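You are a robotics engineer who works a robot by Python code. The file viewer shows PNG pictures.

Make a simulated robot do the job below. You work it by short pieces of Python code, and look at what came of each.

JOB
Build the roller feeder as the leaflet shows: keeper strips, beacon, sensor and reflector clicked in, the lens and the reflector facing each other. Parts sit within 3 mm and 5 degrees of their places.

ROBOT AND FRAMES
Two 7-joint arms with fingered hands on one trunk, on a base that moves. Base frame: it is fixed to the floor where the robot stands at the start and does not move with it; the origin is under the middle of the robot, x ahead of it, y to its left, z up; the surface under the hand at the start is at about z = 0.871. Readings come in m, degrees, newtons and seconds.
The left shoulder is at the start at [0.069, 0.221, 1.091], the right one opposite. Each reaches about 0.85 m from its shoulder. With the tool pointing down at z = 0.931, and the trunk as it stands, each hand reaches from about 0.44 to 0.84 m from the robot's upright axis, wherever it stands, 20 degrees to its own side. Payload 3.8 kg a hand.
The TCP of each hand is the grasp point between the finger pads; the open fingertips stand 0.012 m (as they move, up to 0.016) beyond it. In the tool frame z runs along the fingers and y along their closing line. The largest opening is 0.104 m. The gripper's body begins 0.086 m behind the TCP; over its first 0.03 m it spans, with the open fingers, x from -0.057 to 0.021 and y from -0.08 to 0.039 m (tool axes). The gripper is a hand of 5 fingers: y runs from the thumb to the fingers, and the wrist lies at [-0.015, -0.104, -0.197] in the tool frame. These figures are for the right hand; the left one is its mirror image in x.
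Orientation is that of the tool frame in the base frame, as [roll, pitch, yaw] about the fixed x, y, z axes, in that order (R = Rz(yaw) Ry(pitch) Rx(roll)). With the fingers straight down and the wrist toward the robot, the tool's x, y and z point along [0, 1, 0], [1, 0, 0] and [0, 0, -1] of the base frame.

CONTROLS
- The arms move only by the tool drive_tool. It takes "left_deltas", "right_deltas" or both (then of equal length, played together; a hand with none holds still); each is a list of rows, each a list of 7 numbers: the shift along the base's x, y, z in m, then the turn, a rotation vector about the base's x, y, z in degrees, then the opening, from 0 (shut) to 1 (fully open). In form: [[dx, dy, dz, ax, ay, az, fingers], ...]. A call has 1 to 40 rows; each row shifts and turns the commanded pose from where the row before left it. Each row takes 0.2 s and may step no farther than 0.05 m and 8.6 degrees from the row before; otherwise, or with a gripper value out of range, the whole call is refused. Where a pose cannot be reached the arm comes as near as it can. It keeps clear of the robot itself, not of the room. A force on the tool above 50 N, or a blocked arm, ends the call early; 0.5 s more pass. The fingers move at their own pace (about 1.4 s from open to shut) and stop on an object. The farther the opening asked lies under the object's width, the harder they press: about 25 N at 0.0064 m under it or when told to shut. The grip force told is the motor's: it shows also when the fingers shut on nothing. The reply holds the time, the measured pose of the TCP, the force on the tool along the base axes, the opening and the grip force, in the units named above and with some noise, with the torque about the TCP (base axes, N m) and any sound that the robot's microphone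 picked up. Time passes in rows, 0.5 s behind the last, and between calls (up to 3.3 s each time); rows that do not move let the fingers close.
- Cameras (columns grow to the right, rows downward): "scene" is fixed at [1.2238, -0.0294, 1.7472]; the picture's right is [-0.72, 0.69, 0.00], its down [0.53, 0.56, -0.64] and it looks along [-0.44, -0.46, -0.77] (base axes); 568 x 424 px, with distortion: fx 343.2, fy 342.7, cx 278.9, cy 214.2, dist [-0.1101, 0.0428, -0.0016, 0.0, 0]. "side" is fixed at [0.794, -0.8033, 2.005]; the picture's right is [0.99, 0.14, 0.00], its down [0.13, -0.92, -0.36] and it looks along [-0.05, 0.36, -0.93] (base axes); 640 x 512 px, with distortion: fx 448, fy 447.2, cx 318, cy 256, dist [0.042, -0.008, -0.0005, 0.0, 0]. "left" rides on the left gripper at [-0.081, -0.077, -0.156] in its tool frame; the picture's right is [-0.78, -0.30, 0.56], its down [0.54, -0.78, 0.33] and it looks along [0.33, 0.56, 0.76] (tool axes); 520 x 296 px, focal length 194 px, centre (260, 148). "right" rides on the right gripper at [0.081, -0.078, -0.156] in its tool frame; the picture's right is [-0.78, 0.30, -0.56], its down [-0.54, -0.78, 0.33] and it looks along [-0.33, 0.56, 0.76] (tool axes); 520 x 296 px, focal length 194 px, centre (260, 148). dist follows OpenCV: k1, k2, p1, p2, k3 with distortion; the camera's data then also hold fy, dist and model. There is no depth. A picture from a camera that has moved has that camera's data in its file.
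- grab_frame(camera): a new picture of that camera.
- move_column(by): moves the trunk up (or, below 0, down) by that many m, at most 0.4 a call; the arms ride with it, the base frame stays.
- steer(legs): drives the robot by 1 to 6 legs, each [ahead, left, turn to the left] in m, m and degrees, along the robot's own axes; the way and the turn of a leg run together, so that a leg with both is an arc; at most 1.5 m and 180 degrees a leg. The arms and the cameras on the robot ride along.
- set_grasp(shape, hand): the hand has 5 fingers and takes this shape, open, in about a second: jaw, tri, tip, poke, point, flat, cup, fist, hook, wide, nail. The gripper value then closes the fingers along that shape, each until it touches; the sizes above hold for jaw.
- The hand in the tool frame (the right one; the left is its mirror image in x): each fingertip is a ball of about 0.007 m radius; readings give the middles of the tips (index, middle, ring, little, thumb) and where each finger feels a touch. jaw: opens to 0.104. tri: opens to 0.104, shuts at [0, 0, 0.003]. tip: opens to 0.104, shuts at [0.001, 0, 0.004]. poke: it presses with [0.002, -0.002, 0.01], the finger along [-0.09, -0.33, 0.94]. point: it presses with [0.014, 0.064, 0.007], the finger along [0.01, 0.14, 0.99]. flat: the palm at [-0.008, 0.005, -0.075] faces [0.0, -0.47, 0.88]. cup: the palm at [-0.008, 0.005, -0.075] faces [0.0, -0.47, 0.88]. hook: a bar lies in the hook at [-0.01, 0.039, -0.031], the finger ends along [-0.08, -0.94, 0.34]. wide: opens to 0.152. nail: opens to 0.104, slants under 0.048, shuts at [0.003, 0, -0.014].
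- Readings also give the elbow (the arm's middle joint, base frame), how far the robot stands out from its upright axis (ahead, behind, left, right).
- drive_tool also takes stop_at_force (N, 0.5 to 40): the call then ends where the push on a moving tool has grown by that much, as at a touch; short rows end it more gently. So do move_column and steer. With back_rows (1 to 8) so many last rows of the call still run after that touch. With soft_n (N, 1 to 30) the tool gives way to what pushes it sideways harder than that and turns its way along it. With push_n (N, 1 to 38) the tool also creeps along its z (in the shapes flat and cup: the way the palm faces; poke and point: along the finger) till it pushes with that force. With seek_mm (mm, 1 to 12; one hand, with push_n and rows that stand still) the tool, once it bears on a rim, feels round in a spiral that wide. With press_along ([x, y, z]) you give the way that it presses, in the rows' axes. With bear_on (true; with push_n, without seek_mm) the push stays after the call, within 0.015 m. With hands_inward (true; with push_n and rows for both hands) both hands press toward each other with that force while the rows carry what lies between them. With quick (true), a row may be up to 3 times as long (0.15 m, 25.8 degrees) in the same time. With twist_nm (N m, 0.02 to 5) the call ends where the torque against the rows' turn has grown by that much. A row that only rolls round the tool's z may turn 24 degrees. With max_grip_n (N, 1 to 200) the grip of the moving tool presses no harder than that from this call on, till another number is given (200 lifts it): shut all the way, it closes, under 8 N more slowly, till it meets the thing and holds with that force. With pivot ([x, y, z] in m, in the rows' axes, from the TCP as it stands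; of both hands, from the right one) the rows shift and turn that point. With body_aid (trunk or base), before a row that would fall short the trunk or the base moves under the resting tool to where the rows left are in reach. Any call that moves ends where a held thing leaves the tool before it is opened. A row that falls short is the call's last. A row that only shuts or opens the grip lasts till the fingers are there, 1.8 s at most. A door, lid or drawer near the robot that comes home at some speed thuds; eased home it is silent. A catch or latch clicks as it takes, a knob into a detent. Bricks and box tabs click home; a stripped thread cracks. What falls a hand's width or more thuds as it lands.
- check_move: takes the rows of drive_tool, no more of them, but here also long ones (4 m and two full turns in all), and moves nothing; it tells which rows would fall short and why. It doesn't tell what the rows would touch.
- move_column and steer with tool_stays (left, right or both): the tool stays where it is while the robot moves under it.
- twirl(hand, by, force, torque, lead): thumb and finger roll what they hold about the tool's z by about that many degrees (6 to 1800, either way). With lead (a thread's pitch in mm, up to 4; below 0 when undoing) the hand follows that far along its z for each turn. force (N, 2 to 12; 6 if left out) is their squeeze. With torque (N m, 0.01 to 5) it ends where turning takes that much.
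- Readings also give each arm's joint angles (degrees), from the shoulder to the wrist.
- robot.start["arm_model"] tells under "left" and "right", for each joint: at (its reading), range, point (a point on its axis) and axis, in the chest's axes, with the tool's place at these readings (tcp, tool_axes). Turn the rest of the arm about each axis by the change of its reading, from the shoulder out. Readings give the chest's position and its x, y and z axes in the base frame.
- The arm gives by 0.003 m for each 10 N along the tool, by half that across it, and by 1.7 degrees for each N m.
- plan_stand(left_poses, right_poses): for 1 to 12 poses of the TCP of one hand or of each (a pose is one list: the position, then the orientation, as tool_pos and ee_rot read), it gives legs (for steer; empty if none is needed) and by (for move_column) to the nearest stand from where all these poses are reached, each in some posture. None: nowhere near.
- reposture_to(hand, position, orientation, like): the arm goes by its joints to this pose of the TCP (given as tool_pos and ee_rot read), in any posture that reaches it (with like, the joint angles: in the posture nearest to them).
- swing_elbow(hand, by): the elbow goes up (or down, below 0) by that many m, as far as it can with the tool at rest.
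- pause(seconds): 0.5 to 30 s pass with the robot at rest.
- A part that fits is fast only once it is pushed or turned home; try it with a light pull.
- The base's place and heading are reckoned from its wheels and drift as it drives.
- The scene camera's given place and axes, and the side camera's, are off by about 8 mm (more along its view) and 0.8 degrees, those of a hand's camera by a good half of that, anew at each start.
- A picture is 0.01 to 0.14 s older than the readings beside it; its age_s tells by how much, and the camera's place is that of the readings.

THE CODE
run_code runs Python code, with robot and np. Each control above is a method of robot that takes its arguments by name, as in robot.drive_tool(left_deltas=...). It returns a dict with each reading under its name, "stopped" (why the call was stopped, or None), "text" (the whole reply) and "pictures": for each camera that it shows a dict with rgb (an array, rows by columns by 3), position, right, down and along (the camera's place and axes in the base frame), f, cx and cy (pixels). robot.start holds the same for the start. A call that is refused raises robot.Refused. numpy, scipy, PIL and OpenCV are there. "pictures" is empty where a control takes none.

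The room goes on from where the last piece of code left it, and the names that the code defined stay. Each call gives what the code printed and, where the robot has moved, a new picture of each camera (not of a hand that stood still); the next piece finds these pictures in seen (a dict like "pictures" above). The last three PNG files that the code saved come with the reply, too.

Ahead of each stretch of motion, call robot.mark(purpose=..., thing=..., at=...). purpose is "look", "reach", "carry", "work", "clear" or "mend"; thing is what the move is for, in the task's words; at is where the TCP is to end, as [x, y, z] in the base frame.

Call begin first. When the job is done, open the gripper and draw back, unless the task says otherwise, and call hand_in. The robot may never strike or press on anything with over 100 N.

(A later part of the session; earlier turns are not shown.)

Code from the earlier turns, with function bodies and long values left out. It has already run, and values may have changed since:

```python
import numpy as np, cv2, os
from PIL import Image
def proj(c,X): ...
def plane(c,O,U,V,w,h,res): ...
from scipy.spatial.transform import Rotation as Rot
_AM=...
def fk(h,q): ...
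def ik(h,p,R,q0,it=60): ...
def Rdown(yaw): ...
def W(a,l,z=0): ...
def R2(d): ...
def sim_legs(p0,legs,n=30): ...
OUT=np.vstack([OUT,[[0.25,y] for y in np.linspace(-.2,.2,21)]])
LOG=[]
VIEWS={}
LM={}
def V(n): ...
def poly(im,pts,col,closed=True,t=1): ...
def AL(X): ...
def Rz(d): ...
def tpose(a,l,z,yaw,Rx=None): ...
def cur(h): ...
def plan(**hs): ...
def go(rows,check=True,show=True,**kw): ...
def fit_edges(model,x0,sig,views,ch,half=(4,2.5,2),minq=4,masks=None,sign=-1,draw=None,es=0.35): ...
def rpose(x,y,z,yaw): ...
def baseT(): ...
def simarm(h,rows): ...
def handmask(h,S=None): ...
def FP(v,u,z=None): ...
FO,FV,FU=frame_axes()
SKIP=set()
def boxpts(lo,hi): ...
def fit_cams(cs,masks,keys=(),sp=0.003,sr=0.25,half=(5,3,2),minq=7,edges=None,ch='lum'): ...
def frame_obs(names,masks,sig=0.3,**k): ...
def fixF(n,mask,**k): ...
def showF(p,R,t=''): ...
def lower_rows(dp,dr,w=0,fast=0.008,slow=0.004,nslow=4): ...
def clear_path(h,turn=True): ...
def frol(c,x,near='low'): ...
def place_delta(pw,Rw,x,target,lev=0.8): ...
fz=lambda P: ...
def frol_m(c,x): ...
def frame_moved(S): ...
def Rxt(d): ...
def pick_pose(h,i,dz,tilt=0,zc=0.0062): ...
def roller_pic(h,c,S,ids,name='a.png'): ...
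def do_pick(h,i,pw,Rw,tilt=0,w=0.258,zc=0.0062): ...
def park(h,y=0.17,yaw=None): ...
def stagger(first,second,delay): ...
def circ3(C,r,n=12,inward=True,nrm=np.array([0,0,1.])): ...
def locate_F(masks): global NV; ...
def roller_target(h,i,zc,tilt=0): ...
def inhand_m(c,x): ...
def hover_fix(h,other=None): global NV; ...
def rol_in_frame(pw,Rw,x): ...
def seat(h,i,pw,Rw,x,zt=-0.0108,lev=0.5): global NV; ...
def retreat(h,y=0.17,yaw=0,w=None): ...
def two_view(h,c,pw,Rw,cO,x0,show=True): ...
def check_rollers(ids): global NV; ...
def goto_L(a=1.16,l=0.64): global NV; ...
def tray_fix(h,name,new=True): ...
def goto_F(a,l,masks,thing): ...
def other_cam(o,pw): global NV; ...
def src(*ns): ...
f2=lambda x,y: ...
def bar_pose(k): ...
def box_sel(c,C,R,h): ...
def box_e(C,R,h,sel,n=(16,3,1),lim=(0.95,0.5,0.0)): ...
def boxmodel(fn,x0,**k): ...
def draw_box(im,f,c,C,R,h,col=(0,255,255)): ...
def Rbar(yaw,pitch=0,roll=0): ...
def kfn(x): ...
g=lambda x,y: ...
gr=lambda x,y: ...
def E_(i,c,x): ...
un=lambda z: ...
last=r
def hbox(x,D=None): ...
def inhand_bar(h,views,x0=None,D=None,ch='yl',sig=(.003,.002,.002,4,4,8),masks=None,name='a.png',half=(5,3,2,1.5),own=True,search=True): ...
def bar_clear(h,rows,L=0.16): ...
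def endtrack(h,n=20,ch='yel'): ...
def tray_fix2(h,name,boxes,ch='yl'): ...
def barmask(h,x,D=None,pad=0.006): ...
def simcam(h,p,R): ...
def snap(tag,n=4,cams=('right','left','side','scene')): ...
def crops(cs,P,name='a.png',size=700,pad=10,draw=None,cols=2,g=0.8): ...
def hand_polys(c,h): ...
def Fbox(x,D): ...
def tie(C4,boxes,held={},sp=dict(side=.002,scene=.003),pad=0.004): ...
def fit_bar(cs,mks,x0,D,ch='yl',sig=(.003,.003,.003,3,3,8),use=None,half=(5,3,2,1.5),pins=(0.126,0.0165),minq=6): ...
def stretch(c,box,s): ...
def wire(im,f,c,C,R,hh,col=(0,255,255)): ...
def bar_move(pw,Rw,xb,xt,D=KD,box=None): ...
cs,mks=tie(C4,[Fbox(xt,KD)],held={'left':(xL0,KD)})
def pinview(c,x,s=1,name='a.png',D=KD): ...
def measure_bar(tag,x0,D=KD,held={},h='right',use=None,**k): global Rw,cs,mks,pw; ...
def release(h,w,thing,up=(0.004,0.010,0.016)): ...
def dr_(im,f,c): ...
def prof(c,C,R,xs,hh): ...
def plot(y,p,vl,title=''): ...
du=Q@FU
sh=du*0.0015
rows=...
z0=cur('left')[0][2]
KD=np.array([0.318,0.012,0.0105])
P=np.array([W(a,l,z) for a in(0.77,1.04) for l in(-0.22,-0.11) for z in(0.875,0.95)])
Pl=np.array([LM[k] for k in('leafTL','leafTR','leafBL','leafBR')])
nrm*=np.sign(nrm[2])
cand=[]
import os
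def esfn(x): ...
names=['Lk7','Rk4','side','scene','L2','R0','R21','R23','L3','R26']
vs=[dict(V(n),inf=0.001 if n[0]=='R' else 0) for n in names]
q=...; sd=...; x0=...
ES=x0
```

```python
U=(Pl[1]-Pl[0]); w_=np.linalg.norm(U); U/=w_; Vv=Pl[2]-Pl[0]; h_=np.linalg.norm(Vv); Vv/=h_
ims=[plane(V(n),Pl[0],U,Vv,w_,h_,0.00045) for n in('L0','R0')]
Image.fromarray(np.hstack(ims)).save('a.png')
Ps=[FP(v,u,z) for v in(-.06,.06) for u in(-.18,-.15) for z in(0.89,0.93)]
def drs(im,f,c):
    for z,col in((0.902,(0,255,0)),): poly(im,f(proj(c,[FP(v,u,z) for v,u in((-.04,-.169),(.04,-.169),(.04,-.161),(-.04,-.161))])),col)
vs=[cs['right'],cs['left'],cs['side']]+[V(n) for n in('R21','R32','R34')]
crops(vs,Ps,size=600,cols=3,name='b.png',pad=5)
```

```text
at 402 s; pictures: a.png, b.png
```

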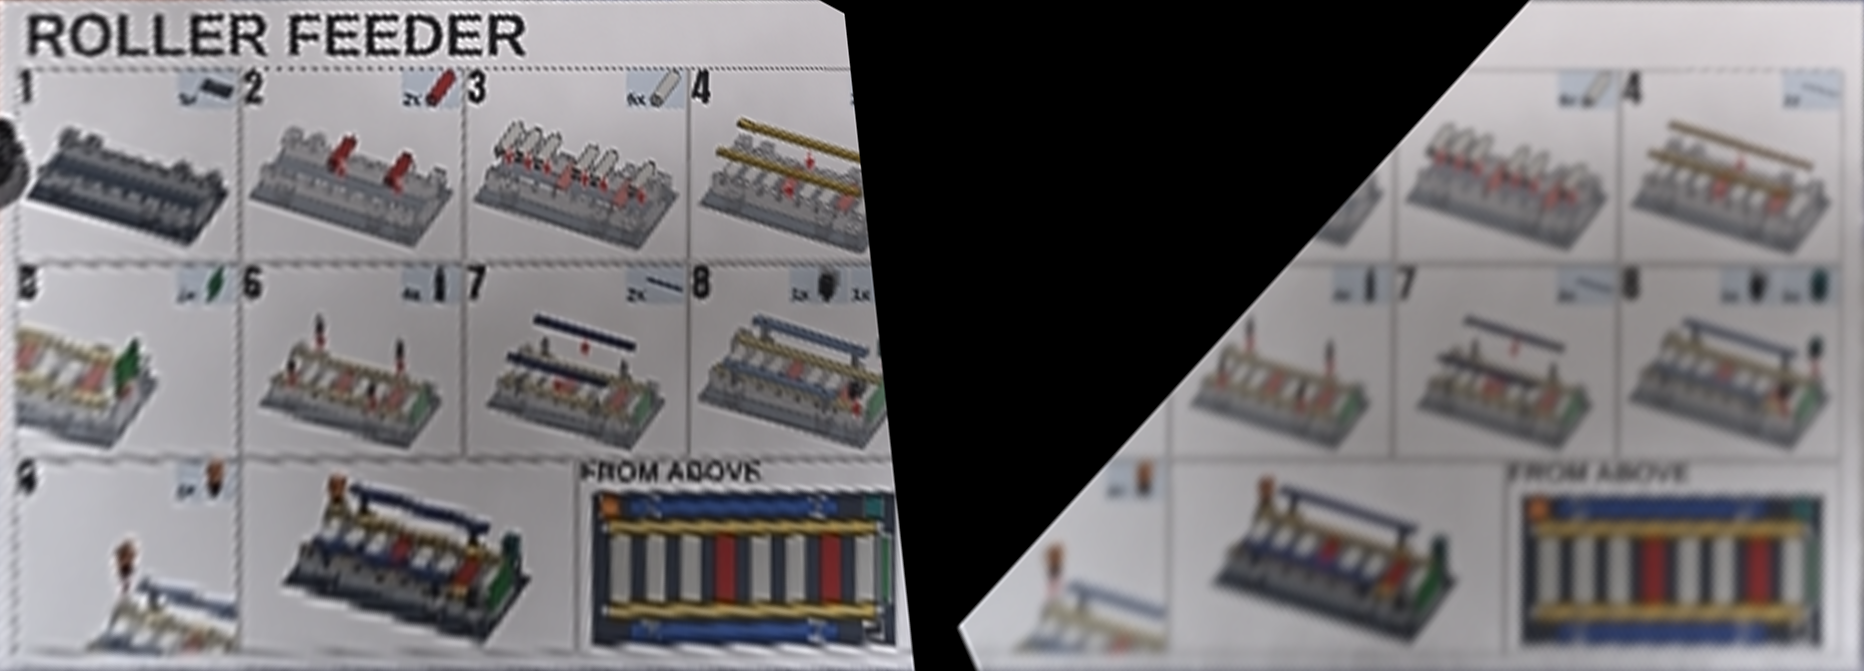

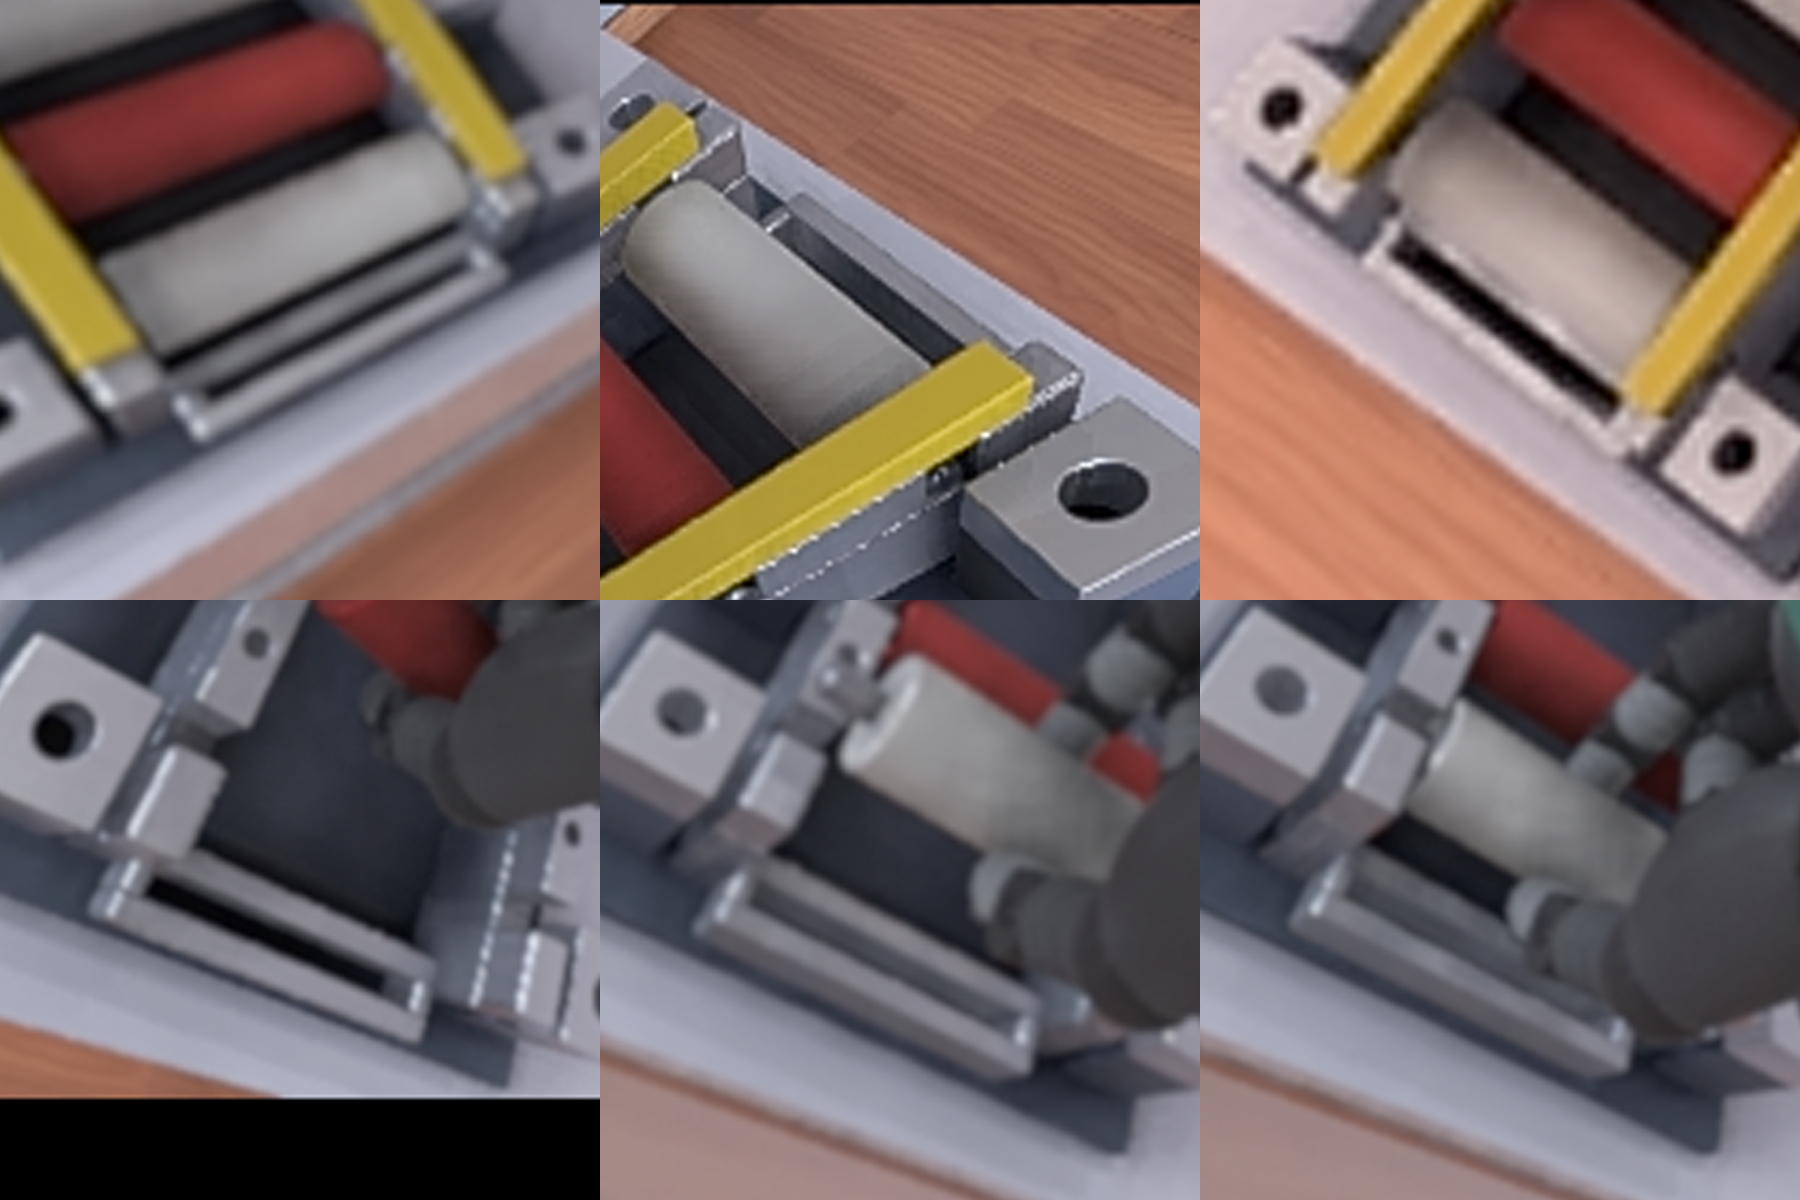

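```python
SK0=set(SKIP); SKIP.clear(); c21=fit_cams([V('R21')],[handmask('right')])[0][0]; c23=fit_cams([V('R23')],[handmask('right')])[0][0]; c34=fit_cams([V('R34')],[handmask('right')])[0][0]; cS0=fit_cams([V('side')],[None])[0][0]; SKIP.update(SK0)
def slot_m(c,x):
    v0,u0,z,hl,hw,t=x; P=[];T=[];O=[]
    for s in(-1,1):
        for v in np.linspace(-.03,.03,9):
            P.append(FP(v0+v,u0+s*hw,z));T.append(FV);O.append(-s*FU)
            P.append(FP(v0+v,u0+s*(hw+t),z));T.append(FV);O.append(s*FU)
        for u in(-.001,0,.001):
            P.append(FP(v0+s*hl,u0+u,z));T.append(FU);O.append(-s*FV)
    return np.array(P),np.array(T),np.array(O)
x0=[0,-0.168,0.902,0.039,0.004,0.005]
for it in range(2): x0,sd,q=fit_edges(slot_m,x0,[.002,.003,.004,.002,.002,.002],[c21,c23,cS0,cs['right'],cs['left'],c34],'lum',half=(2.5,1.5),minq=5)
print(x0.round(4),sd.round(4),q); SL_=x0
def drs(im,f,c):
    v0,u0,z,hl,hw,t=SL_
    for e in(0,t): poly(im,f(proj(c,[FP(v0+a*(hl+e),u0+b*(hw+e),z) for a,b in((-1,-1),(1,-1),(1,1),(-1,1))])),(0,255,0))
crops([c21,cS0,cs['right'],cs['left'],c34,cs['side']],Ps,size=600,cols=3,pad=3,draw=drs)
```

```text
edge fit n [250] med 0.24 inl 0.96 shift mm [[-1.1, 0.3, 0.1]] rot [[0.07, -0.02, 0.03]] sd [0.1  0.08 0.17]
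edge fit n [249] med 0.24 inl 0.97 shift mm [[-0.2, -0.3, 0.2]] rot [[0.14, 0.04, -0.05]] sd [0.1  0.08 0.17]
edge fit n [207] med 0.23 inl 0.98 shift mm [[-0.2, -2.5, -0.2]] rot [[0.0, -0.04, 0.04]] sd [0.2  0.3  0.45]
edge fit n [376] med 0.12 inl 1.0 shift mm [[-0.7, 2.1, 1.9]] rot [[-0.13, -0.04, 0.04]] sd [1.94 2.64 1.2 ]
[ 0.0009 -0.172   0.896   0.0364  0.0033  0.0062] [0.0001 0.     0.0001 0.0001 0.     0.0001] (0.18, 209)
at 402 s; pictures: a.png
```

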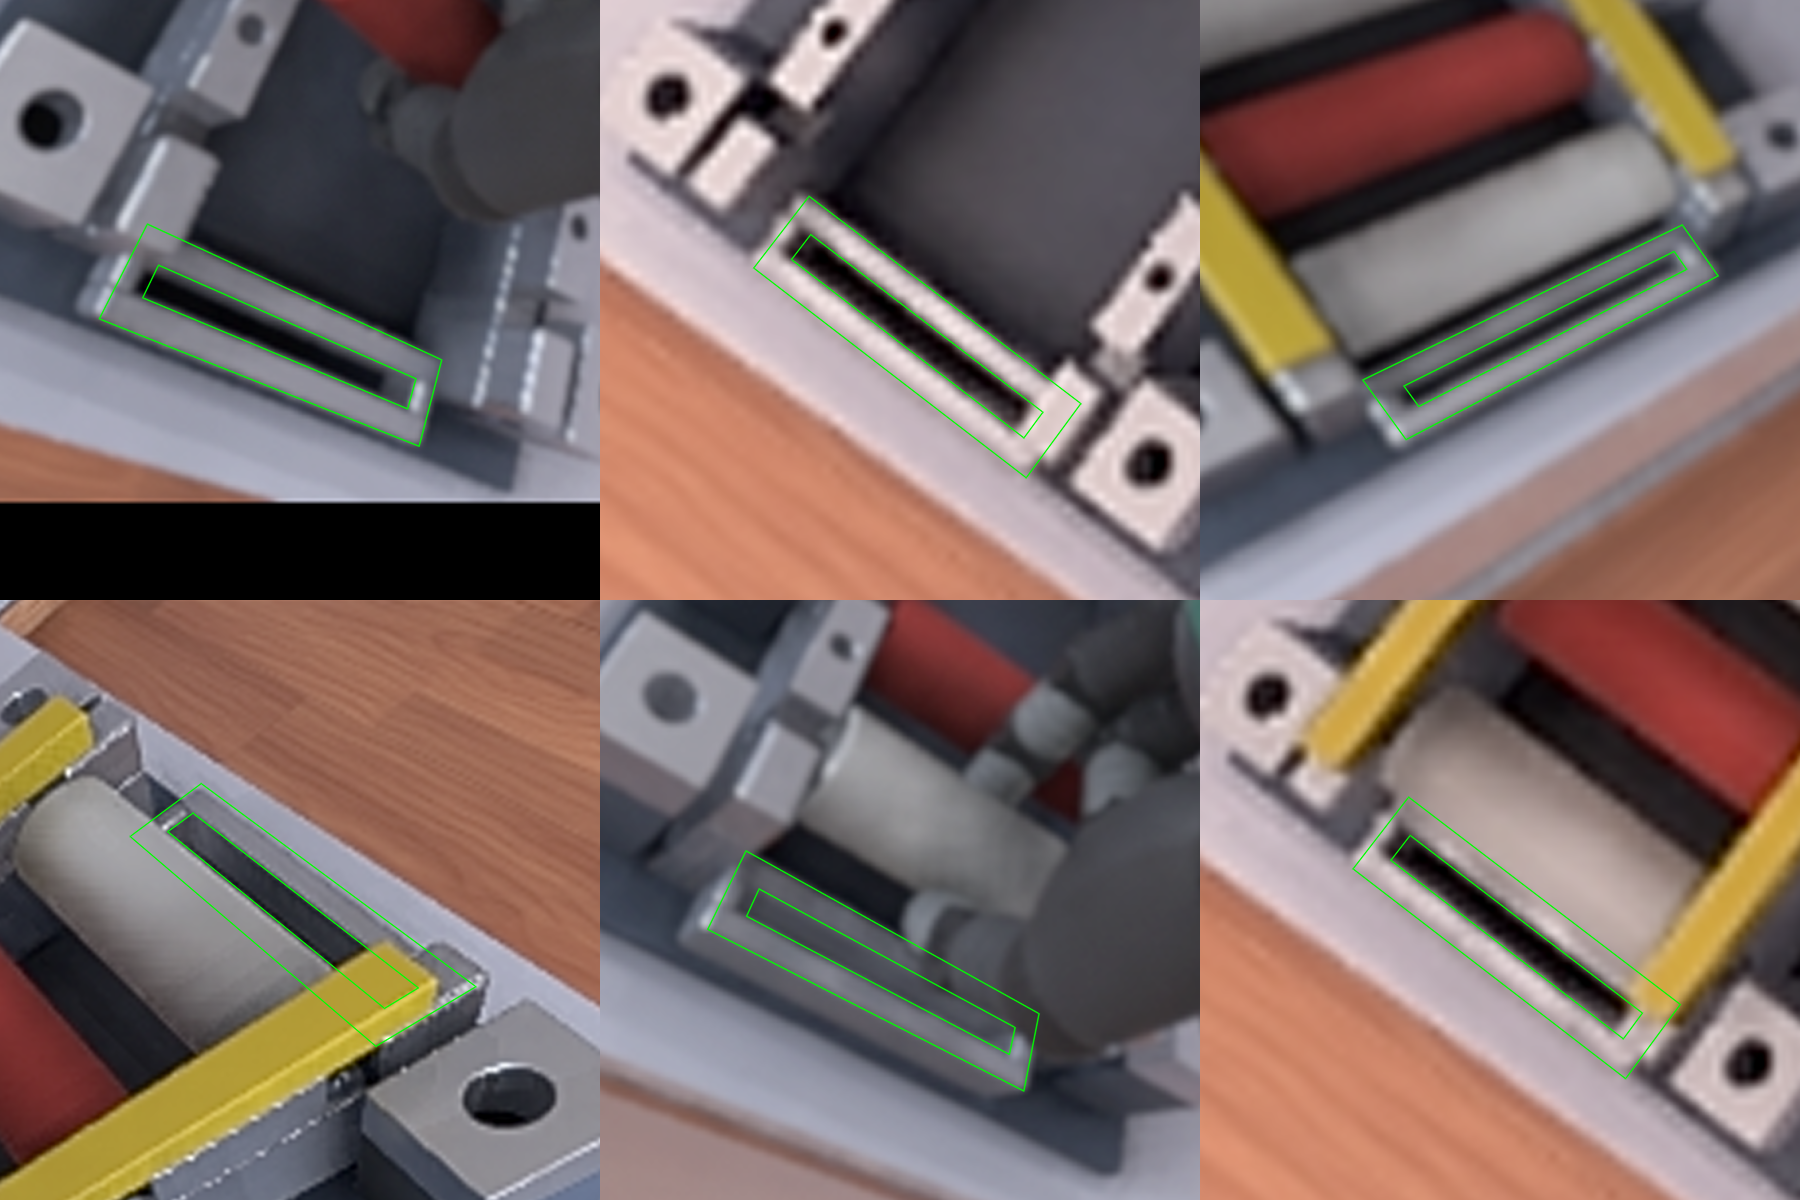

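```python
def chestR(r):
    bx,by,bh=r['robot x, y, heading']; return Rz(-bh)@(np.array(r['chest position'])-[bx,by,0]),Rz(-bh)@np.array(r['chest axes']).T
seen_=set()
for r in [robot.start]+LOG:
    if 'chest position' in r:
        p,R=chestR(r); k=round(p[2],2)
        if k not in seen_: seen_.add(k); print(p.round(3),'pitch',np.degrees(np.arcsin(R[0,2])).round(1),r['trunk travel left (down, up)'],r['stands out'])
m=_AM['right']; print(m['pt'].round(3),m['ax'].round(2),m['at'])
for q4 in(2,10,20,30,45,90,120,144):
    pp,RR,pts,axs=fk('right',[60,30,-60,q4,0,0,0]); print(q4,np.linalg.norm(pts[5]-pts[1]).round(3),np.linalg.norm(pts[5]-pts[2]).round(3))
def ps(h,poses):
    L=[]
    for a,l,z,yaw in poses:
        p,R=tpose(a,l,z,yaw); L.append(list(p)+list(Rot.from_matrix(R).as_euler('xyz',degrees=True)))
    r=robot.plan_stand(**{h+'_poses':L}); b=baseT()
    print(h,{k:v for k,v in r.items() if k not in('text','pictures')}, sim_legs(b,r['legs'])[-1].round(3) if r.get('legs') else None)
ps('right',[(1.019,-0.143,0.92,20),(1.019,-0.143,1.0,20),(0.814,-0.13,0.94,87),(0.814,-0.13,1.02,87),(0.678,-0.64,0.94,88),(0.614,-0.357,0.96,20),(0.608,-0.557,0.96,0)])
ps('left',[(1.019,-0.143,0.92,20),(1.019,-0.143,1.0,20),(0.614,-0.357,0.96,0),(0.608,-0.557,0.96,-30)])
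```

```text
[ 0.026 -0.     1.1  ] pitch 11.9 [-0.175, 0.281] [0.569, 0.322, 0.295, 0.57]
[-0.01  -0.001  1.212] pitch 4.7 [-0.285, 0.171] [0.569, 0.322, 0.306, 0.561]
[-0.007 -0.004  1.216] pitch 4.4 [-0.285, 0.171] [0.516, 0.36, 0.512, 0.535]
[[ 0.04  -0.152  0.   ]
 [ 0.04  -0.221  0.   ]
 [ 0.039 -0.308  0.002]
 [ 0.048 -0.512  0.032]
 [ 0.094 -0.52   0.131]
 [ 0.187 -0.473  0.329]
 [ 0.229 -0.473  0.292]] [[ 0.   -1.    0.  ]
 [-0.83 -0.   -0.56]
 [-0.01 -1.    0.02]
 [-0.91  0.02  0.42]
 [ 0.42  0.21  0.88]
 [ 0.14 -0.98  0.16]
 [ 0.75  0.   -0.66]] [  34.24   91.3    30.78  101.4    94.56 -105.53   12.52]
2 0.621 0.533
10 0.623 0.536
20 0.621 0.535
30 0.614 0.531
45 0.596 0.517
90 0.481 0.427
120 0.363 0.335
144 0.25 0.25
right {'stopped': None, 'legs': None, 'by': None} None
left {'stopped': None, 'legs': [[0.0, 0.3, 0.0], [0.0, 0.0, -60.0]], 'by': -0.1} [  0.136  -0.158 -61.839]
at 402 s; pictures: scene, side
```

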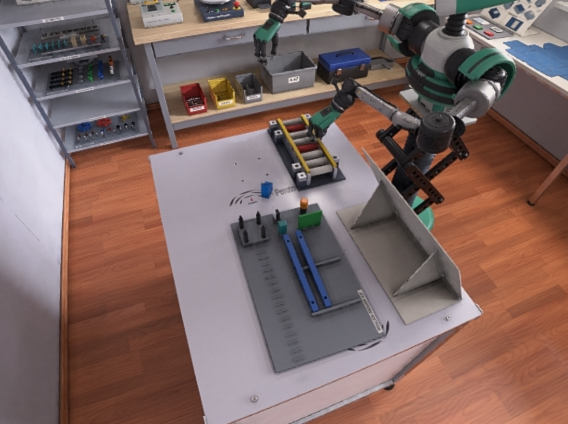

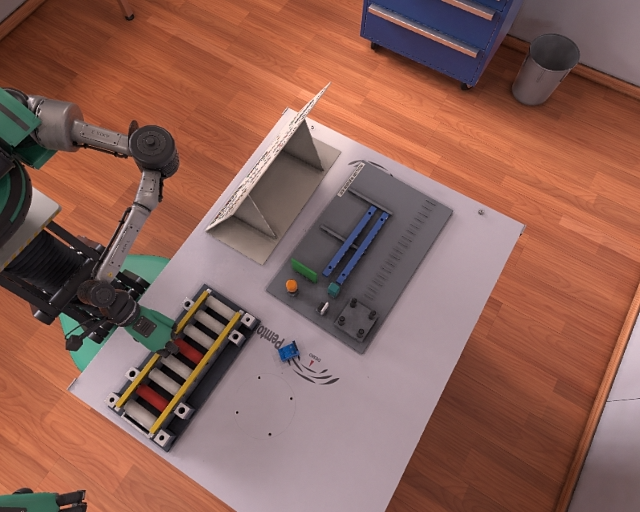

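```python
CH_LO=chestR(robot.start); CH_HI=chestR(last)
LS=np.array([[0.508+(0.657-0.508)*s,-0.162+0.42*u,0.87+0.265*s] for s in np.linspace(0,1,16) for u in np.linspace(0,1,22)])
def simpath(h,stand,chs,q,wps,ds=0.03,verbose=True):
    "wps: (a,l,z,yaw[,Rextra]) in table axes"
    Rb=Rz(stand[2]); cp=np.r_[stand[:2],0]+Rb@chs[0]; ca=Rb@chs[1]; q=np.array(q,float); rng=_AM[h]['rng']; out=[]
    p,R,_,_=fk(h,q); p=cp+ca@p; R=ca@R
    for w in wps:
        p1=np.array(w[:3]); R1=Rdown(w[3])@(w[4] if len(w)>4 else np.eye(3)); rv=Rot.from_matrix(R1@R.T).as_rotvec()
        n=int(max(np.linalg.norm(p1-p)/ds,np.degrees(np.linalg.norm(rv))/8))+1; em=0; mm=999; dl=9; dl2=9
        for t in np.arange(1,n+1)/n:
            q,e,pts=ik(h,ca.T@(p+(p1-p)*t-cp),ca.T@Rot.from_rotvec(rv*t).as_matrix()@R,q,it=25); P=cp+pts@ca.T
            em=max(em,e); mg=np.minimum(q-rng[:,0],rng[:,1]-q); 
            if mg.min()<mm: mm=mg.min(); jm=mg.argmin()+1
            seg=np.concatenate([P[[2]]*(1-s)+P[[3]]*s for s in np.linspace(0,1,5)]+[P[[4]]*(1-s)+P[[5]]*s for s in np.linspace(0,1,6)])
            dl=min(dl,np.linalg.norm(seg[:,None]-LS[None],axis=2).min())
        p,R=p1,R1; out.append((em,mm,dl))
        if verbose: print('  ',np.round(w[:4],3).tolist(),'err %.3f margin %3.0f(j%d) leaf %.2f'%(em,mm,jm,dl),'el',P[3].round(2),'q',q.round(0).astype(int).tolist())
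    return np.array(out),q
def standfor(hd,sl,chs,gap=0.03):
    ext=(OUT@R2(hd).T)[:,0].max(); sh=Rz(hd)@(chs[0]+chs[1]@_AM['right']['pt'][1]); return np.array([0.478-gap-ext,sl-sh[1],hd]),0.478-gap-ext+sh[0]
cyc=[(0.814,-0.14,1.03,87),(0.814,-0.13,0.94,87),(0.814,-0.14,1.03,87),(0.679,-0.64,1.03,88),(0.679,-0.64,0.94,88),(0.679,-0.64,1.03,88),
(0.961,-0.194,1.0,20),(0.961,-0.194,0.925,20),(0.961,-0.194,1.0,20),(0.756,-0.562,1.02,20),(0.756,-0.562,0.96,20),(0.756,-0.562,1.02,20),
(1.019,-0.143,0.97,17),(1.019,-0.143,0.925,17),(1.019,-0.143,0.97,17),(0.608,-0.557,1.02,30),(0.608,-0.557,0.96,30),(0.614,-0.357,1.02,50),(0.614,-0.357,0.96,50)]
q0=last['right_joint angles']
for chs,nm_ in((CH_LO,'lo'),(CH_HI,'hi')):
  for hd in(35,55,75):
    st,sa=standfor(hd,-0.34,chs); o,_=simpath('right',st,chs,q0,cyc,verbose=False)
    print(nm_,st.round(3),'shoulder a',round(sa,3)); print('   err',(o[:,0]*1e3).round().astype(int).tolist()); print('   mar',o[:,1].round().astype(int).tolist()); print('   leaf',(o[:,2]*100).round().astype(int).tolist())
```

```text
lo [ 0.127 -0.196 35.   ] shoulder a 0.307
   err [0, 0, 0, 0, 0, 0, 0, 0, 0, 0, 0, 0, 16, 13, 16, 205, 212, 270, 279]
   mar [35, 38, 35, 0, 3, 0, 5, 43, 40, 23, 21, 22, 1, 6, 1, 0, 0, 0, 0]
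   leaf [11, 17, 17, 21, 38, 38, 19, 19, 19, 20, 39, 39, 12, 10, 10, 10, 34, 26, 26]
lo [ 0.115 -0.266 55.   ] shoulder a 0.333
   err [0, 0, 0, 0, 0, 0, 0, 0, 0, 0, 0, 0, 0, 0, 0, 29, 96, 99, 14]
   mar [34, 37, 34, 0, 2, 0, 5, 42, 38, 0, 0, 1, 7, 31, 28, 0, 0, 0, 0]
   leaf [4, 18, 18, 21, 37, 37, 20, 20, 20, 21, 37, 37, 15, 16, 15, 18, 32, 31, 29]
lo [ 0.124 -0.346 75.   ] shoulder a 0.355
   err [0, 0, 0, 112, 95, 102, 53, 0, 0, 0, 14, 9, 0, 0, 0, 134, 154, 147, 99]
   mar [30, 34, 30, 0, 0, 0, 0, 42, 38, 0, 0, 0, 2, 19, 20, 0, 0, 0, 0]
   leaf [1, 18, 18, 21, 33, 34, 21, 21, 21, 22, 29, 30, 18, 18, 18, 20, 31, 29, 28]
hi [ 0.127 -0.176 35.   ] shoulder a 0.28
   err [0, 0, 0, 0, 0, 0, 0, 0, 0, 0, 0, 0, 43, 50, 47, 201, 199, 261, 261]
   mar [47, 46, 47, 13, 16, 13, 18, 39, 41, 27, 27, 27, 0, 0, 0, 0, 0, 0, 0]
   leaf [18, 17, 17, 21, 43, 43, 19, 17, 18, 21, 44, 44, 10, 9, 10, 12, 39, 28, 28]
hi [ 0.115 -0.239 55.   ] shoulder a 0.315
   err [0, 0, 0, 0, 0, 0, 0, 0, 0, 0, 0, 0, 5, 9, 6, 96, 106, 128, 32]
   mar [49, 43, 45, 10, 10, 10, 10, 58, 59, 0, 0, 0, 4, 9, 9, 0, 0, 0, 0]
   leaf [15, 17, 18, 21, 41, 41, 21, 20, 20, 22, 43, 43, 12, 11, 12, 17, 34, 28, 28]
hi [ 0.124 -0.313 75.   ] shoulder a 0.347
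   err [0, 0, 0, 100, 93, 94, 90, 0, 0, 16, 41, 31, 14, 0, 0, 220, 198, 195, 39]
   mar [36, 36, 36, 0, 0, 0, 0, 0, 0, 0, 0, 0, 0, 1, 0, 0, 0, 0, 0]
   leaf [13, 18, 18, 21, 36, 36, 20, 19, 20, 21, 29, 29, 19, 17, 18, 20, 38, 17, 17]
at 402 s; pictures: none, as the robot has not moved
```

```python
socks=dict(BL=(0.762,-0.362),BR=(0.756,-0.562),FL=(0.614,-0.357),FR=(0.608,-0.557),sens=(0.753,-0.629),refl=(0.605,-0.625),beac=(0.764,-0.312))
for chs,nm_,hd,sl in((CH_LO,'lo',45,-0.30),(CH_LO,'lo',55,-0.32)):
    st,sa=standfor(hd,sl,chs); print(nm_,st.round(3),round(sa,3))
    o,qf=simpath('right',st,chs,q0,[(0.85,-0.35,1.1,20),(1.019,-0.143,0.97,15),(1.019,-0.143,0.925,15),(0.96,-0.19,1.0,15)],verbose=False); print('  pD',o[1:3].round(3).tolist())
    for k,(a,l) in socks.items():
        row=[]
        for yaw in(-45,0,30,60,90,120,150):
            o,q=simpath('right',st,chs,qf,[(a,l,1.02,yaw),(a,l,0.955,yaw)],ds=0.05,verbose=False); row.append('%4d:%3d/%3d'%(yaw,o[:,0].max()*1e3,o[1,1]))
        print('  ',k,' '.join(row))
```

```text
lo [ 0.116 -0.19  45.   ] 0.318
  pD [[0.0, 21.465, 0.121], [0.0, 24.42, 0.127]]
   BL  -45:  0/  4    0:  0/ 21   30:  0/ 22   60:  0/ 27   90:  0/ 20  120:  0/  4  150:116/  0
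   BR  -45:  0/ 15    0:  0/ 10   30:  0/ 15   60:  0/ 14   90:  0/  5  120: 22/  0  150:177/  0
   FL  -45: 24/  0    0: 29/  0   30:  6/  0   60:  0/  1   90:  0/ 10  120:  0/  6  150:  0/  4
   FR  -45: 68/  0    0: 42/  0   30: 15/  0   60:  0/  0   90:  0/  2  120:  0/  3  150:  0/  4
   sens  -45:  0/ 13    0:  0/ 11   30:  0/ 18   60:  0/  8   90: 13/  0  120:137/  0  150:168/  0
   refl  -45: 30/  0    0: 11/  0   30:  0/  0   60:  0/  2   90:  0/  3  120:  0/  4  150:  0/  0
   beac  -45:  0/  5    0:  0/ 20   30:  0/ 27   60:  0/ 31   90:  0/ 25  120:  0/  9  150: 23/  0
lo [ 0.115 -0.246 55.   ] 0.333
  pD [[0.0, 22.403, 0.151], [0.0, 35.337, 0.155]]
   BL  -45:  0/  5    0:  0/ 15   30:  0/ 12   60:  0/ 16   90:  0/ 18  120:  0/  4  150:  0/  4
   BR  -45:  0/  5    0:  0/  0   30:  0/  3   60:  0/ 12   90:  0/  3  120:  0/  1  150: 21/  0
   FL  -45: 34/  0    0: 45/  0   30: 26/  0   60: 17/  0   90:  0/  1  120:  0/  4  150:  0/  3
   FR  -45:107/  0    0:104/  0   30:104/  0   60: 50/  0   90: 89/  0  120:  7/  0  150:  4/  0
   sens  -45:  0/  2    0:  0/  0   30:  0/  5   60:  0/  8   90:  0/  3  120: 50/  0  150: 37/  0
   refl  -45: 70/  0    0: 58/  0   30: 50/  0   60: 40/  0   90: 78/  0  120:  6/  0  150:  0/  1
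   beac  -45:  0/  5    0:  0/ 17   30:  0/ 18   60:  0/ 21   90:  0/ 24  120:  0/  9  150:  0/  4
at 402 s; pictures: none, as the robot has not moved
```

```python
def bestik(h,stand,chs,w,seeds=None,full=False):
    "largest joint margin along the elbow's self-motion"
    Rb=Rz(stand[2]); cp=np.r_[stand[:2],0]+Rb@chs[0]; ca=Rb@chs[1]; rng=_AM[h]['rng']; R1=Rdown(w[3])@(w[4] if len(w)>4 else np.eye(3)); best=(-99,None,None)
    for s in seeds or ([95,40,-95,70,70,-80,60],[60,60,-50,90,90,-80,0],[130,70,-110,110,70,-80,20],[30,70,-30,100,80,-80,-20],[100,100,-100,100,50,-80,0]):
        q,e,pts=ik(h,ca.T@(np.array(w[:3])-cp),ca.T@R1,s,it=30)
        mg=np.minimum(q-rng[:,0],rng[:,1]-q).min() if e<1e-3 else -e*1e3
        if mg>best[0]: best=(mg,q,cp+ca@pts[3])
    return best if full else best[0]
def chz(t): return CH_LO[0]*(1-t)+CH_HI[0]*t,Rot.from_rotvec(Rot.from_matrix(CH_LO[1]).as_rotvec()*(1-t)+Rot.from_matrix(CH_HI[1]).as_rotvec()*t).as_matrix()
import time; t0=time.time()
for t in(0.5,1.0):
  for hd,sl in((40,-0.27),(50,-0.27),(60,-0.27)):
    chs=chz(t); st,sa=standfor(hd,sl,chs)
    s='t%.1f %s sa %.3f pD %3d pA %3d ES %3d %3d'%(t,st.round(3),sa,bestik('right',st,chs,(1.019,-0.143,0.925,10)),bestik('right',st,chs,(1.016,-0.196,0.925,10)),bestik('right',st,chs,(0.814,-0.13,0.94,87)),bestik('right',st,chs,(0.679,-0.64,1.0,88)))
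    for k in('FL','FR','BR'): s+=' '+k+' '+','.join('%d'%bestik('right',st,chs,(*socks[k],0.99,y)) for y in(20,55,90))
    print(s)
print(time.time()-t0)
```

```text
t0.5 [ 0.12  -0.131 40.   ] sa 0.300 pD  -3 pA  23 ES  45   5 FL -3,4,15 FR -1,4,11 BR 20,28,8
t0.5 [ 0.114 -0.165 50.   ] sa 0.315 pD  30 pA  38 ES  49   8 FL -46,-24,3 FR -38,-15,2 BR 9,18,13
t0.5 [ 0.118 -0.201 60.   ] sa 0.334 pD  44 pA  49 ES  44   4 FL -74,-61,-32 FR -80,-69,-40 BR 3,9,15
t1.0 [ 0.12 -0.12 40.  ] sa 0.287 pD -22 pA -10 ES  45   5 FL 0,5,16 FR -18,4,16 BR 21,33,-2
t1.0 [ 0.114 -0.152 50.   ] sa 0.305 pD  -3 pA  22 ES  50  11 FL -49,-28,4 FR -53,-28,4 BR 9,19,12
t1.0 [ 0.118 -0.186 60.   ] sa 0.326 pD  35 pA  41 ES  41   8 FL -59,-99,-35 FR 1,-73,-19 BR 0,7,18
5.169252157211304
at 402 s; pictures: none, as the robot has not moved
```

```python
for t in(0.0,0.5):
  for hd,sl in((0,-0.30),(15,-0.30),(25,-0.30),(25,-0.36),(35,-0.33),(45,-0.3)):
    chs=chz(t); st,sa=standfor(hd,sl,chs)
    s='t%.1f %s sa %.3f pB %3d pC %3d pA %3d pD %3d ES %3d %3d'%(t,st.round(3),sa,*[bestik('right',st,chs,(*AL(LM[k])[:2],0.925,10)) for k in('pB','pC','pA','pD')],bestik('right',st,chs,(0.814,-0.13,0.94,87)),bestik('right',st,chs,(0.679,-0.64,1.0,88)))
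    for k in('FL','FR','BR'): s+=' '+k+' '+','.join('%d'%bestik('right',st,chs,(*socks[k],0.99,y)) for y in(20,55,90))
    print(s)
st,sa=standfor(45,-0.3,chz(0))
for k,y in(('FL',90),('FR',90),('FR',110),('FL',60)): print(k,y,[np.round(v,2) for v in bestik('right',st,chz(0),(*socks[k],0.99,y),full=True)])
print([np.round(v,2) for v in bestik('right',st,chz(0),(0.679,-0.64,1.0,88),full=True)])
```

```text
t0.0 [ 0.198 -0.079  0.   ] sa 0.263 pB  37 pC  26 pA -34 pD -44 ES  40  -3 FL 9,21,31 FR 34,30,9 BR 46,31,-8
t0.0 [ 0.155 -0.103 15.   ] sa 0.275 pB  46 pC  38 pA -22 pD -33 ES  42   2 FL 7,19,28 FR 23,25,17 BR 45,27,0
t0.0 [ 0.137 -0.127 25.   ] sa 0.289 pB  53 pC  47 pA  -6 pD -19 ES  44   2 FL 4,16,26 FR 13,20,18 BR 38,32,9
t0.0 [ 0.137 -0.187 25.   ] sa 0.289 pB  48 pC  37 pA -17 pD -33 ES  46  14 FL 0,11,25 FR 13,19,17 BR 38,32,16
t0.0 [ 0.127 -0.186 35.   ] sa 0.307 pB  53 pC  52 pA  24 pD  -7 ES  47  12 FL -3,10,23 FR 3,7,10 BR 26,26,16
t0.0 [ 0.116 -0.19  45.   ] sa 0.318 pB  53 pC  52 pA  38 pD  28 ES  46   9 FL -1,6,13 FR 0,1,4 BR 17,23,12
t0.5 [ 0.198 -0.078  0.   ] sa 0.247 pB  22 pC  -6 pA -50 pD -60 ES  44  -6 FL 9,22,36 FR 35,37,17 BR 53,34,-17
t0.5 [ 0.155 -0.098 15.   ] sa 0.259 pB  35 pC  23 pA -35 pD -44 ES  43   2 FL 7,19,34 FR 22,32,23 BR 51,34,-6
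t0.5 [ 0.137 -0.12  25.   ] sa 0.275 pB  45 pC  38 pA -22 pD -32 ES  46   1 FL 4,16,30 FR 10,19,17 BR 38,33,9
t0.5 [ 0.137 -0.18  25.   ] sa 0.275 pB  39 pC  22 pA -31 pD -44 ES  47  19 FL 0,11,25 FR 10,18,19 BR 38,39,17
t0.5 [ 0.127 -0.176 35.   ] sa 0.294 pB  53 pC  45 pA  -6 pD -21 ES  50  16 FL -6,10,23 FR -6,6,15 BR 24,34,20
t0.5 [ 0.116 -0.178 45.   ] sa 0.307 pB  53 pC  54 pA  29 pD  -1 ES  46  12 FL -10,0,11 FR -25,0,6 BR 13,23,17
FL 90 [np.float64(13.56), array([119.29, 133.44, -79.56, 119.91, 122.18, -94.21, -50.85]), array([ 0.36, -0.59,  1.04])]
FR 90 [np.float64(4.53), array([ 108.66,  140.22,  -73.83,   89.59,  123.87, -110.47,  -82.98]), array([ 0.32, -0.59,  1.08])]
FR 110 [np.float64(6.55), array([  75.54,  140.45,  -76.65,   85.22,  143.55, -104.62, -114.43]), array([ 0.34, -0.58,  1.19])]
FL 60 [np.float64(7.66), array([ 143.89,  139.34,  -85.56,  130.61,  100.93, -100.49,  -19.21]), array([ 0.36, -0.56,  0.96])]
[np.float64(9.38), array([  63.63,  125.83,  -78.73,   48.76,  153.22, -105.62, -113.51]), array([ 0.42, -0.56,  1.19])]
at 402 s; pictures: none, as the robot has not moved
```

```python
st,sa=standfor(36,-0.33,CH_LO,gap=0.028); print(st,sa)
lean=lambda d:Rot.from_euler('x',-d,degrees=True).as_matrix()
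print(Rdown(0)@lean(5)[:,2])
cyc=[(0.75,-0.42,1.08,70),(0.814,-0.14,1.0,87),(0.814,-0.13,0.94,87),(0.814,-0.14,1.03,87),(0.679,-0.64,1.02,88),(0.679,-0.64,0.94,88),(0.69,-0.62,1.0,88),
(1.016,-0.196,0.98,12),(1.016,-0.196,0.925,12),(1.016,-0.196,0.98,12),(0.756,-0.562,1.0,35),(0.756,-0.562,0.96,35),(0.756,-0.562,1.01,35),
(1.019,-0.143,0.97,15,lean(5)),(1.019,-0.143,0.925,15,lean(5)),(1.019,-0.143,0.97,15,lean(5)),(0.762,-0.362,1.0,45,lean(5)),(0.762,-0.362,0.96,45,lean(5)),(0.762,-0.362,1.02,45),
(0.961,-0.194,1.0,30),(0.961,-0.194,0.925,30),(0.961,-0.194,1.0,30),(0.608,-0.557,1.02,85),(0.608,-0.557,0.96,85),(0.608,-0.557,1.02,85),
(0.9635,-0.139,1.0,30),(0.9635,-0.139,0.925,30),(0.9635,-0.139,1.0,30),(0.614,-0.357,1.02,90),(0.614,-0.357,0.96,90)]
o,q=simpath('right',st,CH_LO,q0,cyc)
```

```text
[ 0.1273 -0.1893 36.    ] 0.31007814900829667
[ 0.0872  0.     -0.9962]
   [0.75, -0.42, 1.08, 70.0] err 0.000 margin  16(j6) leaf 0.10 el [ 0.46 -0.58  1.09] q [122, 100, -74, 85, 111, -99, -40]
   [0.814, -0.14, 1.0, 87.0] err 0.000 margin  19(j6) leaf 0.18 el [ 0.58 -0.45  1.12] q [111, 65, -85, 74, 115, -76, -42]
   [0.814, -0.13, 0.94, 87.0] err 0.000 margin  42(j6) leaf 0.17 el [ 0.58 -0.45  1.1 ] q [106, 66, -87, 76, 115, -68, -44]
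   [0.814, -0.14, 1.03, 87.0] err 0.000 margin  35(j6) leaf 0.17 el [ 0.58 -0.44  1.13] q [114, 64, -85, 72, 115, -80, -41]
   [0.679, -0.64, 1.02, 88.0] err 0.000 margin   0(j6) leaf 0.21 el [ 0.41 -0.61  1.12] q [90, 113, -61, 56, 122, -115, -94]
   [0.679, -0.64, 0.94, 88.0] err 0.000 margin   4(j6) leaf 0.37 el [ 0.39 -0.61  1.11] q [96, 116, -80, 61, 127, -104, -100]
   [0.69, -0.62, 1.0, 88.0] err 0.000 margin   5(j6) leaf 0.37 el [ 0.4  -0.61  1.12] q [93, 113, -67, 60, 124, -110, -93]
   [1.016, -0.196, 0.98, 12.0] err 0.000 margin  10(j6) leaf 0.15 el [ 0.6  -0.31  1.12] q [106, 37, -66, 21, 62, -65, 7]
   [1.016, -0.196, 0.925, 12.0] err 0.000 margin  24(j4) leaf 0.16 el [ 0.6  -0.33  1.09] q [98, 41, -66, 29, 63, -61, 11]
   [1.016, -0.196, 0.98, 12.0] err 0.000 margin  19(j4) leaf 0.15 el [ 0.6  -0.31  1.12] q [106, 37, -66, 21, 62, -65, 7]
   [0.756, -0.562, 1.0, 35.0] err 0.000 margin  25(j2) leaf 0.19 el [ 0.36 -0.62  1.12] q [95, 122, -71, 87, 113, -72, -33]
   [0.756, -0.562, 0.96, 35.0] err 0.000 margin  24(j2) leaf 0.38 el [ 0.35 -0.62  1.11] q [96, 123, -78, 90, 113, -67, -35]
   [0.756, -0.562, 1.01, 35.0] err 0.000 margin  24(j2) leaf 0.38 el [ 0.36 -0.62  1.12] q [95, 122, -69, 87, 113, -74, -33]
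   [1.019, -0.143, 0.97, 15.0] err 0.000 margin  27(j4) leaf 0.13 el [ 0.6 -0.3  1.1] q [101, 36, -63, 29, 58, -61, 12]
   [1.019, -0.143, 0.925, 15.0] err 0.000 margin  29(j4) leaf 0.14 el [ 0.6  -0.31  1.08] q [96, 38, -63, 32, 58, -57, 15]
   [1.019, -0.143, 0.97, 15.0] err 0.000 margin  27(j4) leaf 0.13 el [ 0.6 -0.3  1.1] q [101, 36, -63, 29, 58, -61, 12]
   [0.762, -0.362, 1.0, 45.0] err 0.000 margin  32(j2) leaf 0.17 el [ 0.4  -0.61  1.13] q [85, 115, -63, 109, 110, -58, -15]
   [0.762, -0.362, 0.96, 45.0] err 0.000 margin  31(j2) leaf 0.30 el [ 0.39 -0.61  1.13] q [84, 116, -69, 111, 110, -51, -17]
   [0.762, -0.362, 1.02, 45.0] err 0.000 margin  32(j2) leaf 0.30 el [ 0.42 -0.6   1.13] q [83, 111, -56, 105, 108, -68, -12]
   [0.961, -0.194, 1.0, 30.0] err 0.000 margin  38(j6) leaf 0.20 el [ 0.6  -0.39  1.08] q [94, 52, -51, 53, 65, -75, 0]
   [0.961, -0.194, 0.925, 30.0] err 0.000 margin  42(j6) leaf 0.20 el [ 0.59 -0.41  1.05] q [84, 55, -51, 57, 67, -67, 2]
   [0.961, -0.194, 1.0, 30.0] err 0.000 margin  40(j6) leaf 0.20 el [ 0.6  -0.39  1.08] q [94, 52, -51, 53, 65, -75, 0]
   [0.608, -0.557, 1.02, 85.0] err 0.000 margin  12(j2) leaf 0.21 el [ 0.3  -0.62  1.14] q [89, 135, -68, 94, 137, -98, -81]
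   [0.608, -0.557, 0.96, 85.0] err 0.000 margin  10(j2) leaf 0.39 el [ 0.29 -0.62  1.13] q [92, 137, -78, 97, 135, -92, -85]
   [0.608, -0.557, 1.02, 85.0] err 0.000 margin  11(j2) leaf 0.39 el [ 0.3  -0.62  1.14] q [89, 135, -68, 94, 137, -98, -81]
   [0.964, -0.139, 1.0, 30.0] err 0.000 margin  14(j2) leaf 0.15 el [ 0.6  -0.34  1.08] q [95, 42, -46, 46, 56, -76, 1]
   [0.964, -0.139, 0.925, 30.0] err 0.000 margin  41(j6) leaf 0.16 el [ 0.6  -0.36  1.05] q [85, 45, -46, 51, 57, -69, 3]
   [0.964, -0.139, 1.0, 30.0] err 0.000 margin  39(j6) leaf 0.15 el [ 0.6  -0.34  1.08] q [95, 42, -46, 46, 56, -76, 1]
   [0.614, -0.357, 1.02, 90.0] err 0.000 margin  19(j2) leaf 0.17 el [ 0.34 -0.61  1.17] q [78, 128, -56, 119, 142, -76, -60]
   [0.614, -0.357, 0.96, 90.0] err 0.000 margin  18(j2) leaf 0.30 el [ 0.34 -0.61  1.17] q [78, 129, -66, 123, 138, -68, -65]
at 402 s; pictures: none, as the robot has not moved
```

```python
release('left',0.24,'keeper strip')
kl=park('left',0.24); pr,Rr=rpose(0.48,-0.48,1.205,34)
rows=plan(left=kl,right=dict(pts=[pr],R1=Rr))
simarm('left',rows['left']); simarm('right',rows['right'])
robot.mark(purpose='clear',thing='keeper strip',at=list(kl['pts'][-1]))
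r=go(rows)
C4=snap('k16',5,cams=('left','side','scene')); bx=[Fbox([v,0,0.0053,0,0,0],KD) for v in(-.05,.05)]
cs,mks=tie(C4,bx)
for v in(-.05,.05): fit_bar(cs,mks,[v,0,0.0053,0,0,0],KD,sig=(.002,.002,.003,1,2,.01),half=(2,1.5))
crops(cs.values(),[FP(v,u) for v in(-.08,.08) for u in(-.18,.18)],size=620,cols=3,pad=3)
```

```text
t=404.2 stopped=None
 left joints allow a turn about the tool's z of: [170.0, -130.0]
 sim left elbow end [ 0.351 -0.011  1.22 ] min z 1.169 leaflet dist elbow 0.21 forearm 0.197 q [  94.   58.  -56.   88.  120. -101.  -48.]
 sim right elbow end [ 0.227 -0.962  1.246] min z 1.246 leaflet dist elbow 0.823 forearm 0.682 q [116.  77. -82.  74. 108. -88. -33.]
19 rows: every row is in reach
t=408.5 stopped=None
 left: p=[0.4988, -0.4707, 1.2002] rot=[179.9, -0.3, -17.3] F=[-0.5, 0.2, -0.9] T=[0.02, 0.03, -0.01] w=0.0256 g=0.1 q=[92.7, 58.2, -55.6, 88.7, 119.9, -100.1, -47.7] el=[0.3331, -0.1938, 1.2223]
 right: p=[0.3109, -1.1666, 1.2049] rot=[179.7, 0.0, 106.1] F=[-1.2, 0.3, 0.3] T=[-0.04, -0.02, 0.03] w=0.0245 g=0.1 q=[113.7, 77.0, -79.7, 73.6, 107.7, -88.2, -32.9] el=[-0.0439, -1.0743, 1.2449]
 left joints allow a turn about the tool's z of: [50.0, -220.0]
 right joints allow a turn about the tool's z of: [160.0, -50.0]
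  table left [  0.5824  -0.2333   1.2002 -91.3391]
  table right [ 0.5931 -0.954   1.2049 32.0614]
left edge fit n [39] med 0.24 inl 0.97 shift mm [[0.2, -0.1, -0.3]] rot [[0.0, -0.01, 0.11]] sd [0.82 0.86 1.21]
side edge fit n [86] med 0.12 inl 1.0 shift mm [[-0.1, 0.4, 1.7]] rot [[-0.02, -0.03, 0.02]] sd [1.48 1.57 1.39]
scene edge fit n [40] med 0.27 inl 1.0 shift mm [[-0.5, -0.3, 0.2]] rot [[0.03, 0.02, 0.02]] sd [1.74 1.66 1.81]
['left', 'side', 'scene'] v,u,z [-50.6   0.    9.7] yaw,pitch,roll [0.45 1.23 0.  ] sd [0.13 0.3  0.3 ] [0.08 0.14 0.01] (0.33, 189) 
   tips L,R [[-51.6, 126.3, -4.1], [-49.6, -125.6, -9.5]]
['left', 'side', 'scene'] v,u,z [48.8 -0.   5.3] yaw,pitch,roll [ 0.01 -0.18  0.  ] sd [0.32 0.36 0.77] [0.18 0.35 0.01] (0.59, 141) 
   tips L,R [[48.8, 125.9, -11.6], [48.9, -126.1, -10.8]]
at 408 s; pictures: scene, right, left, side, a.png
```

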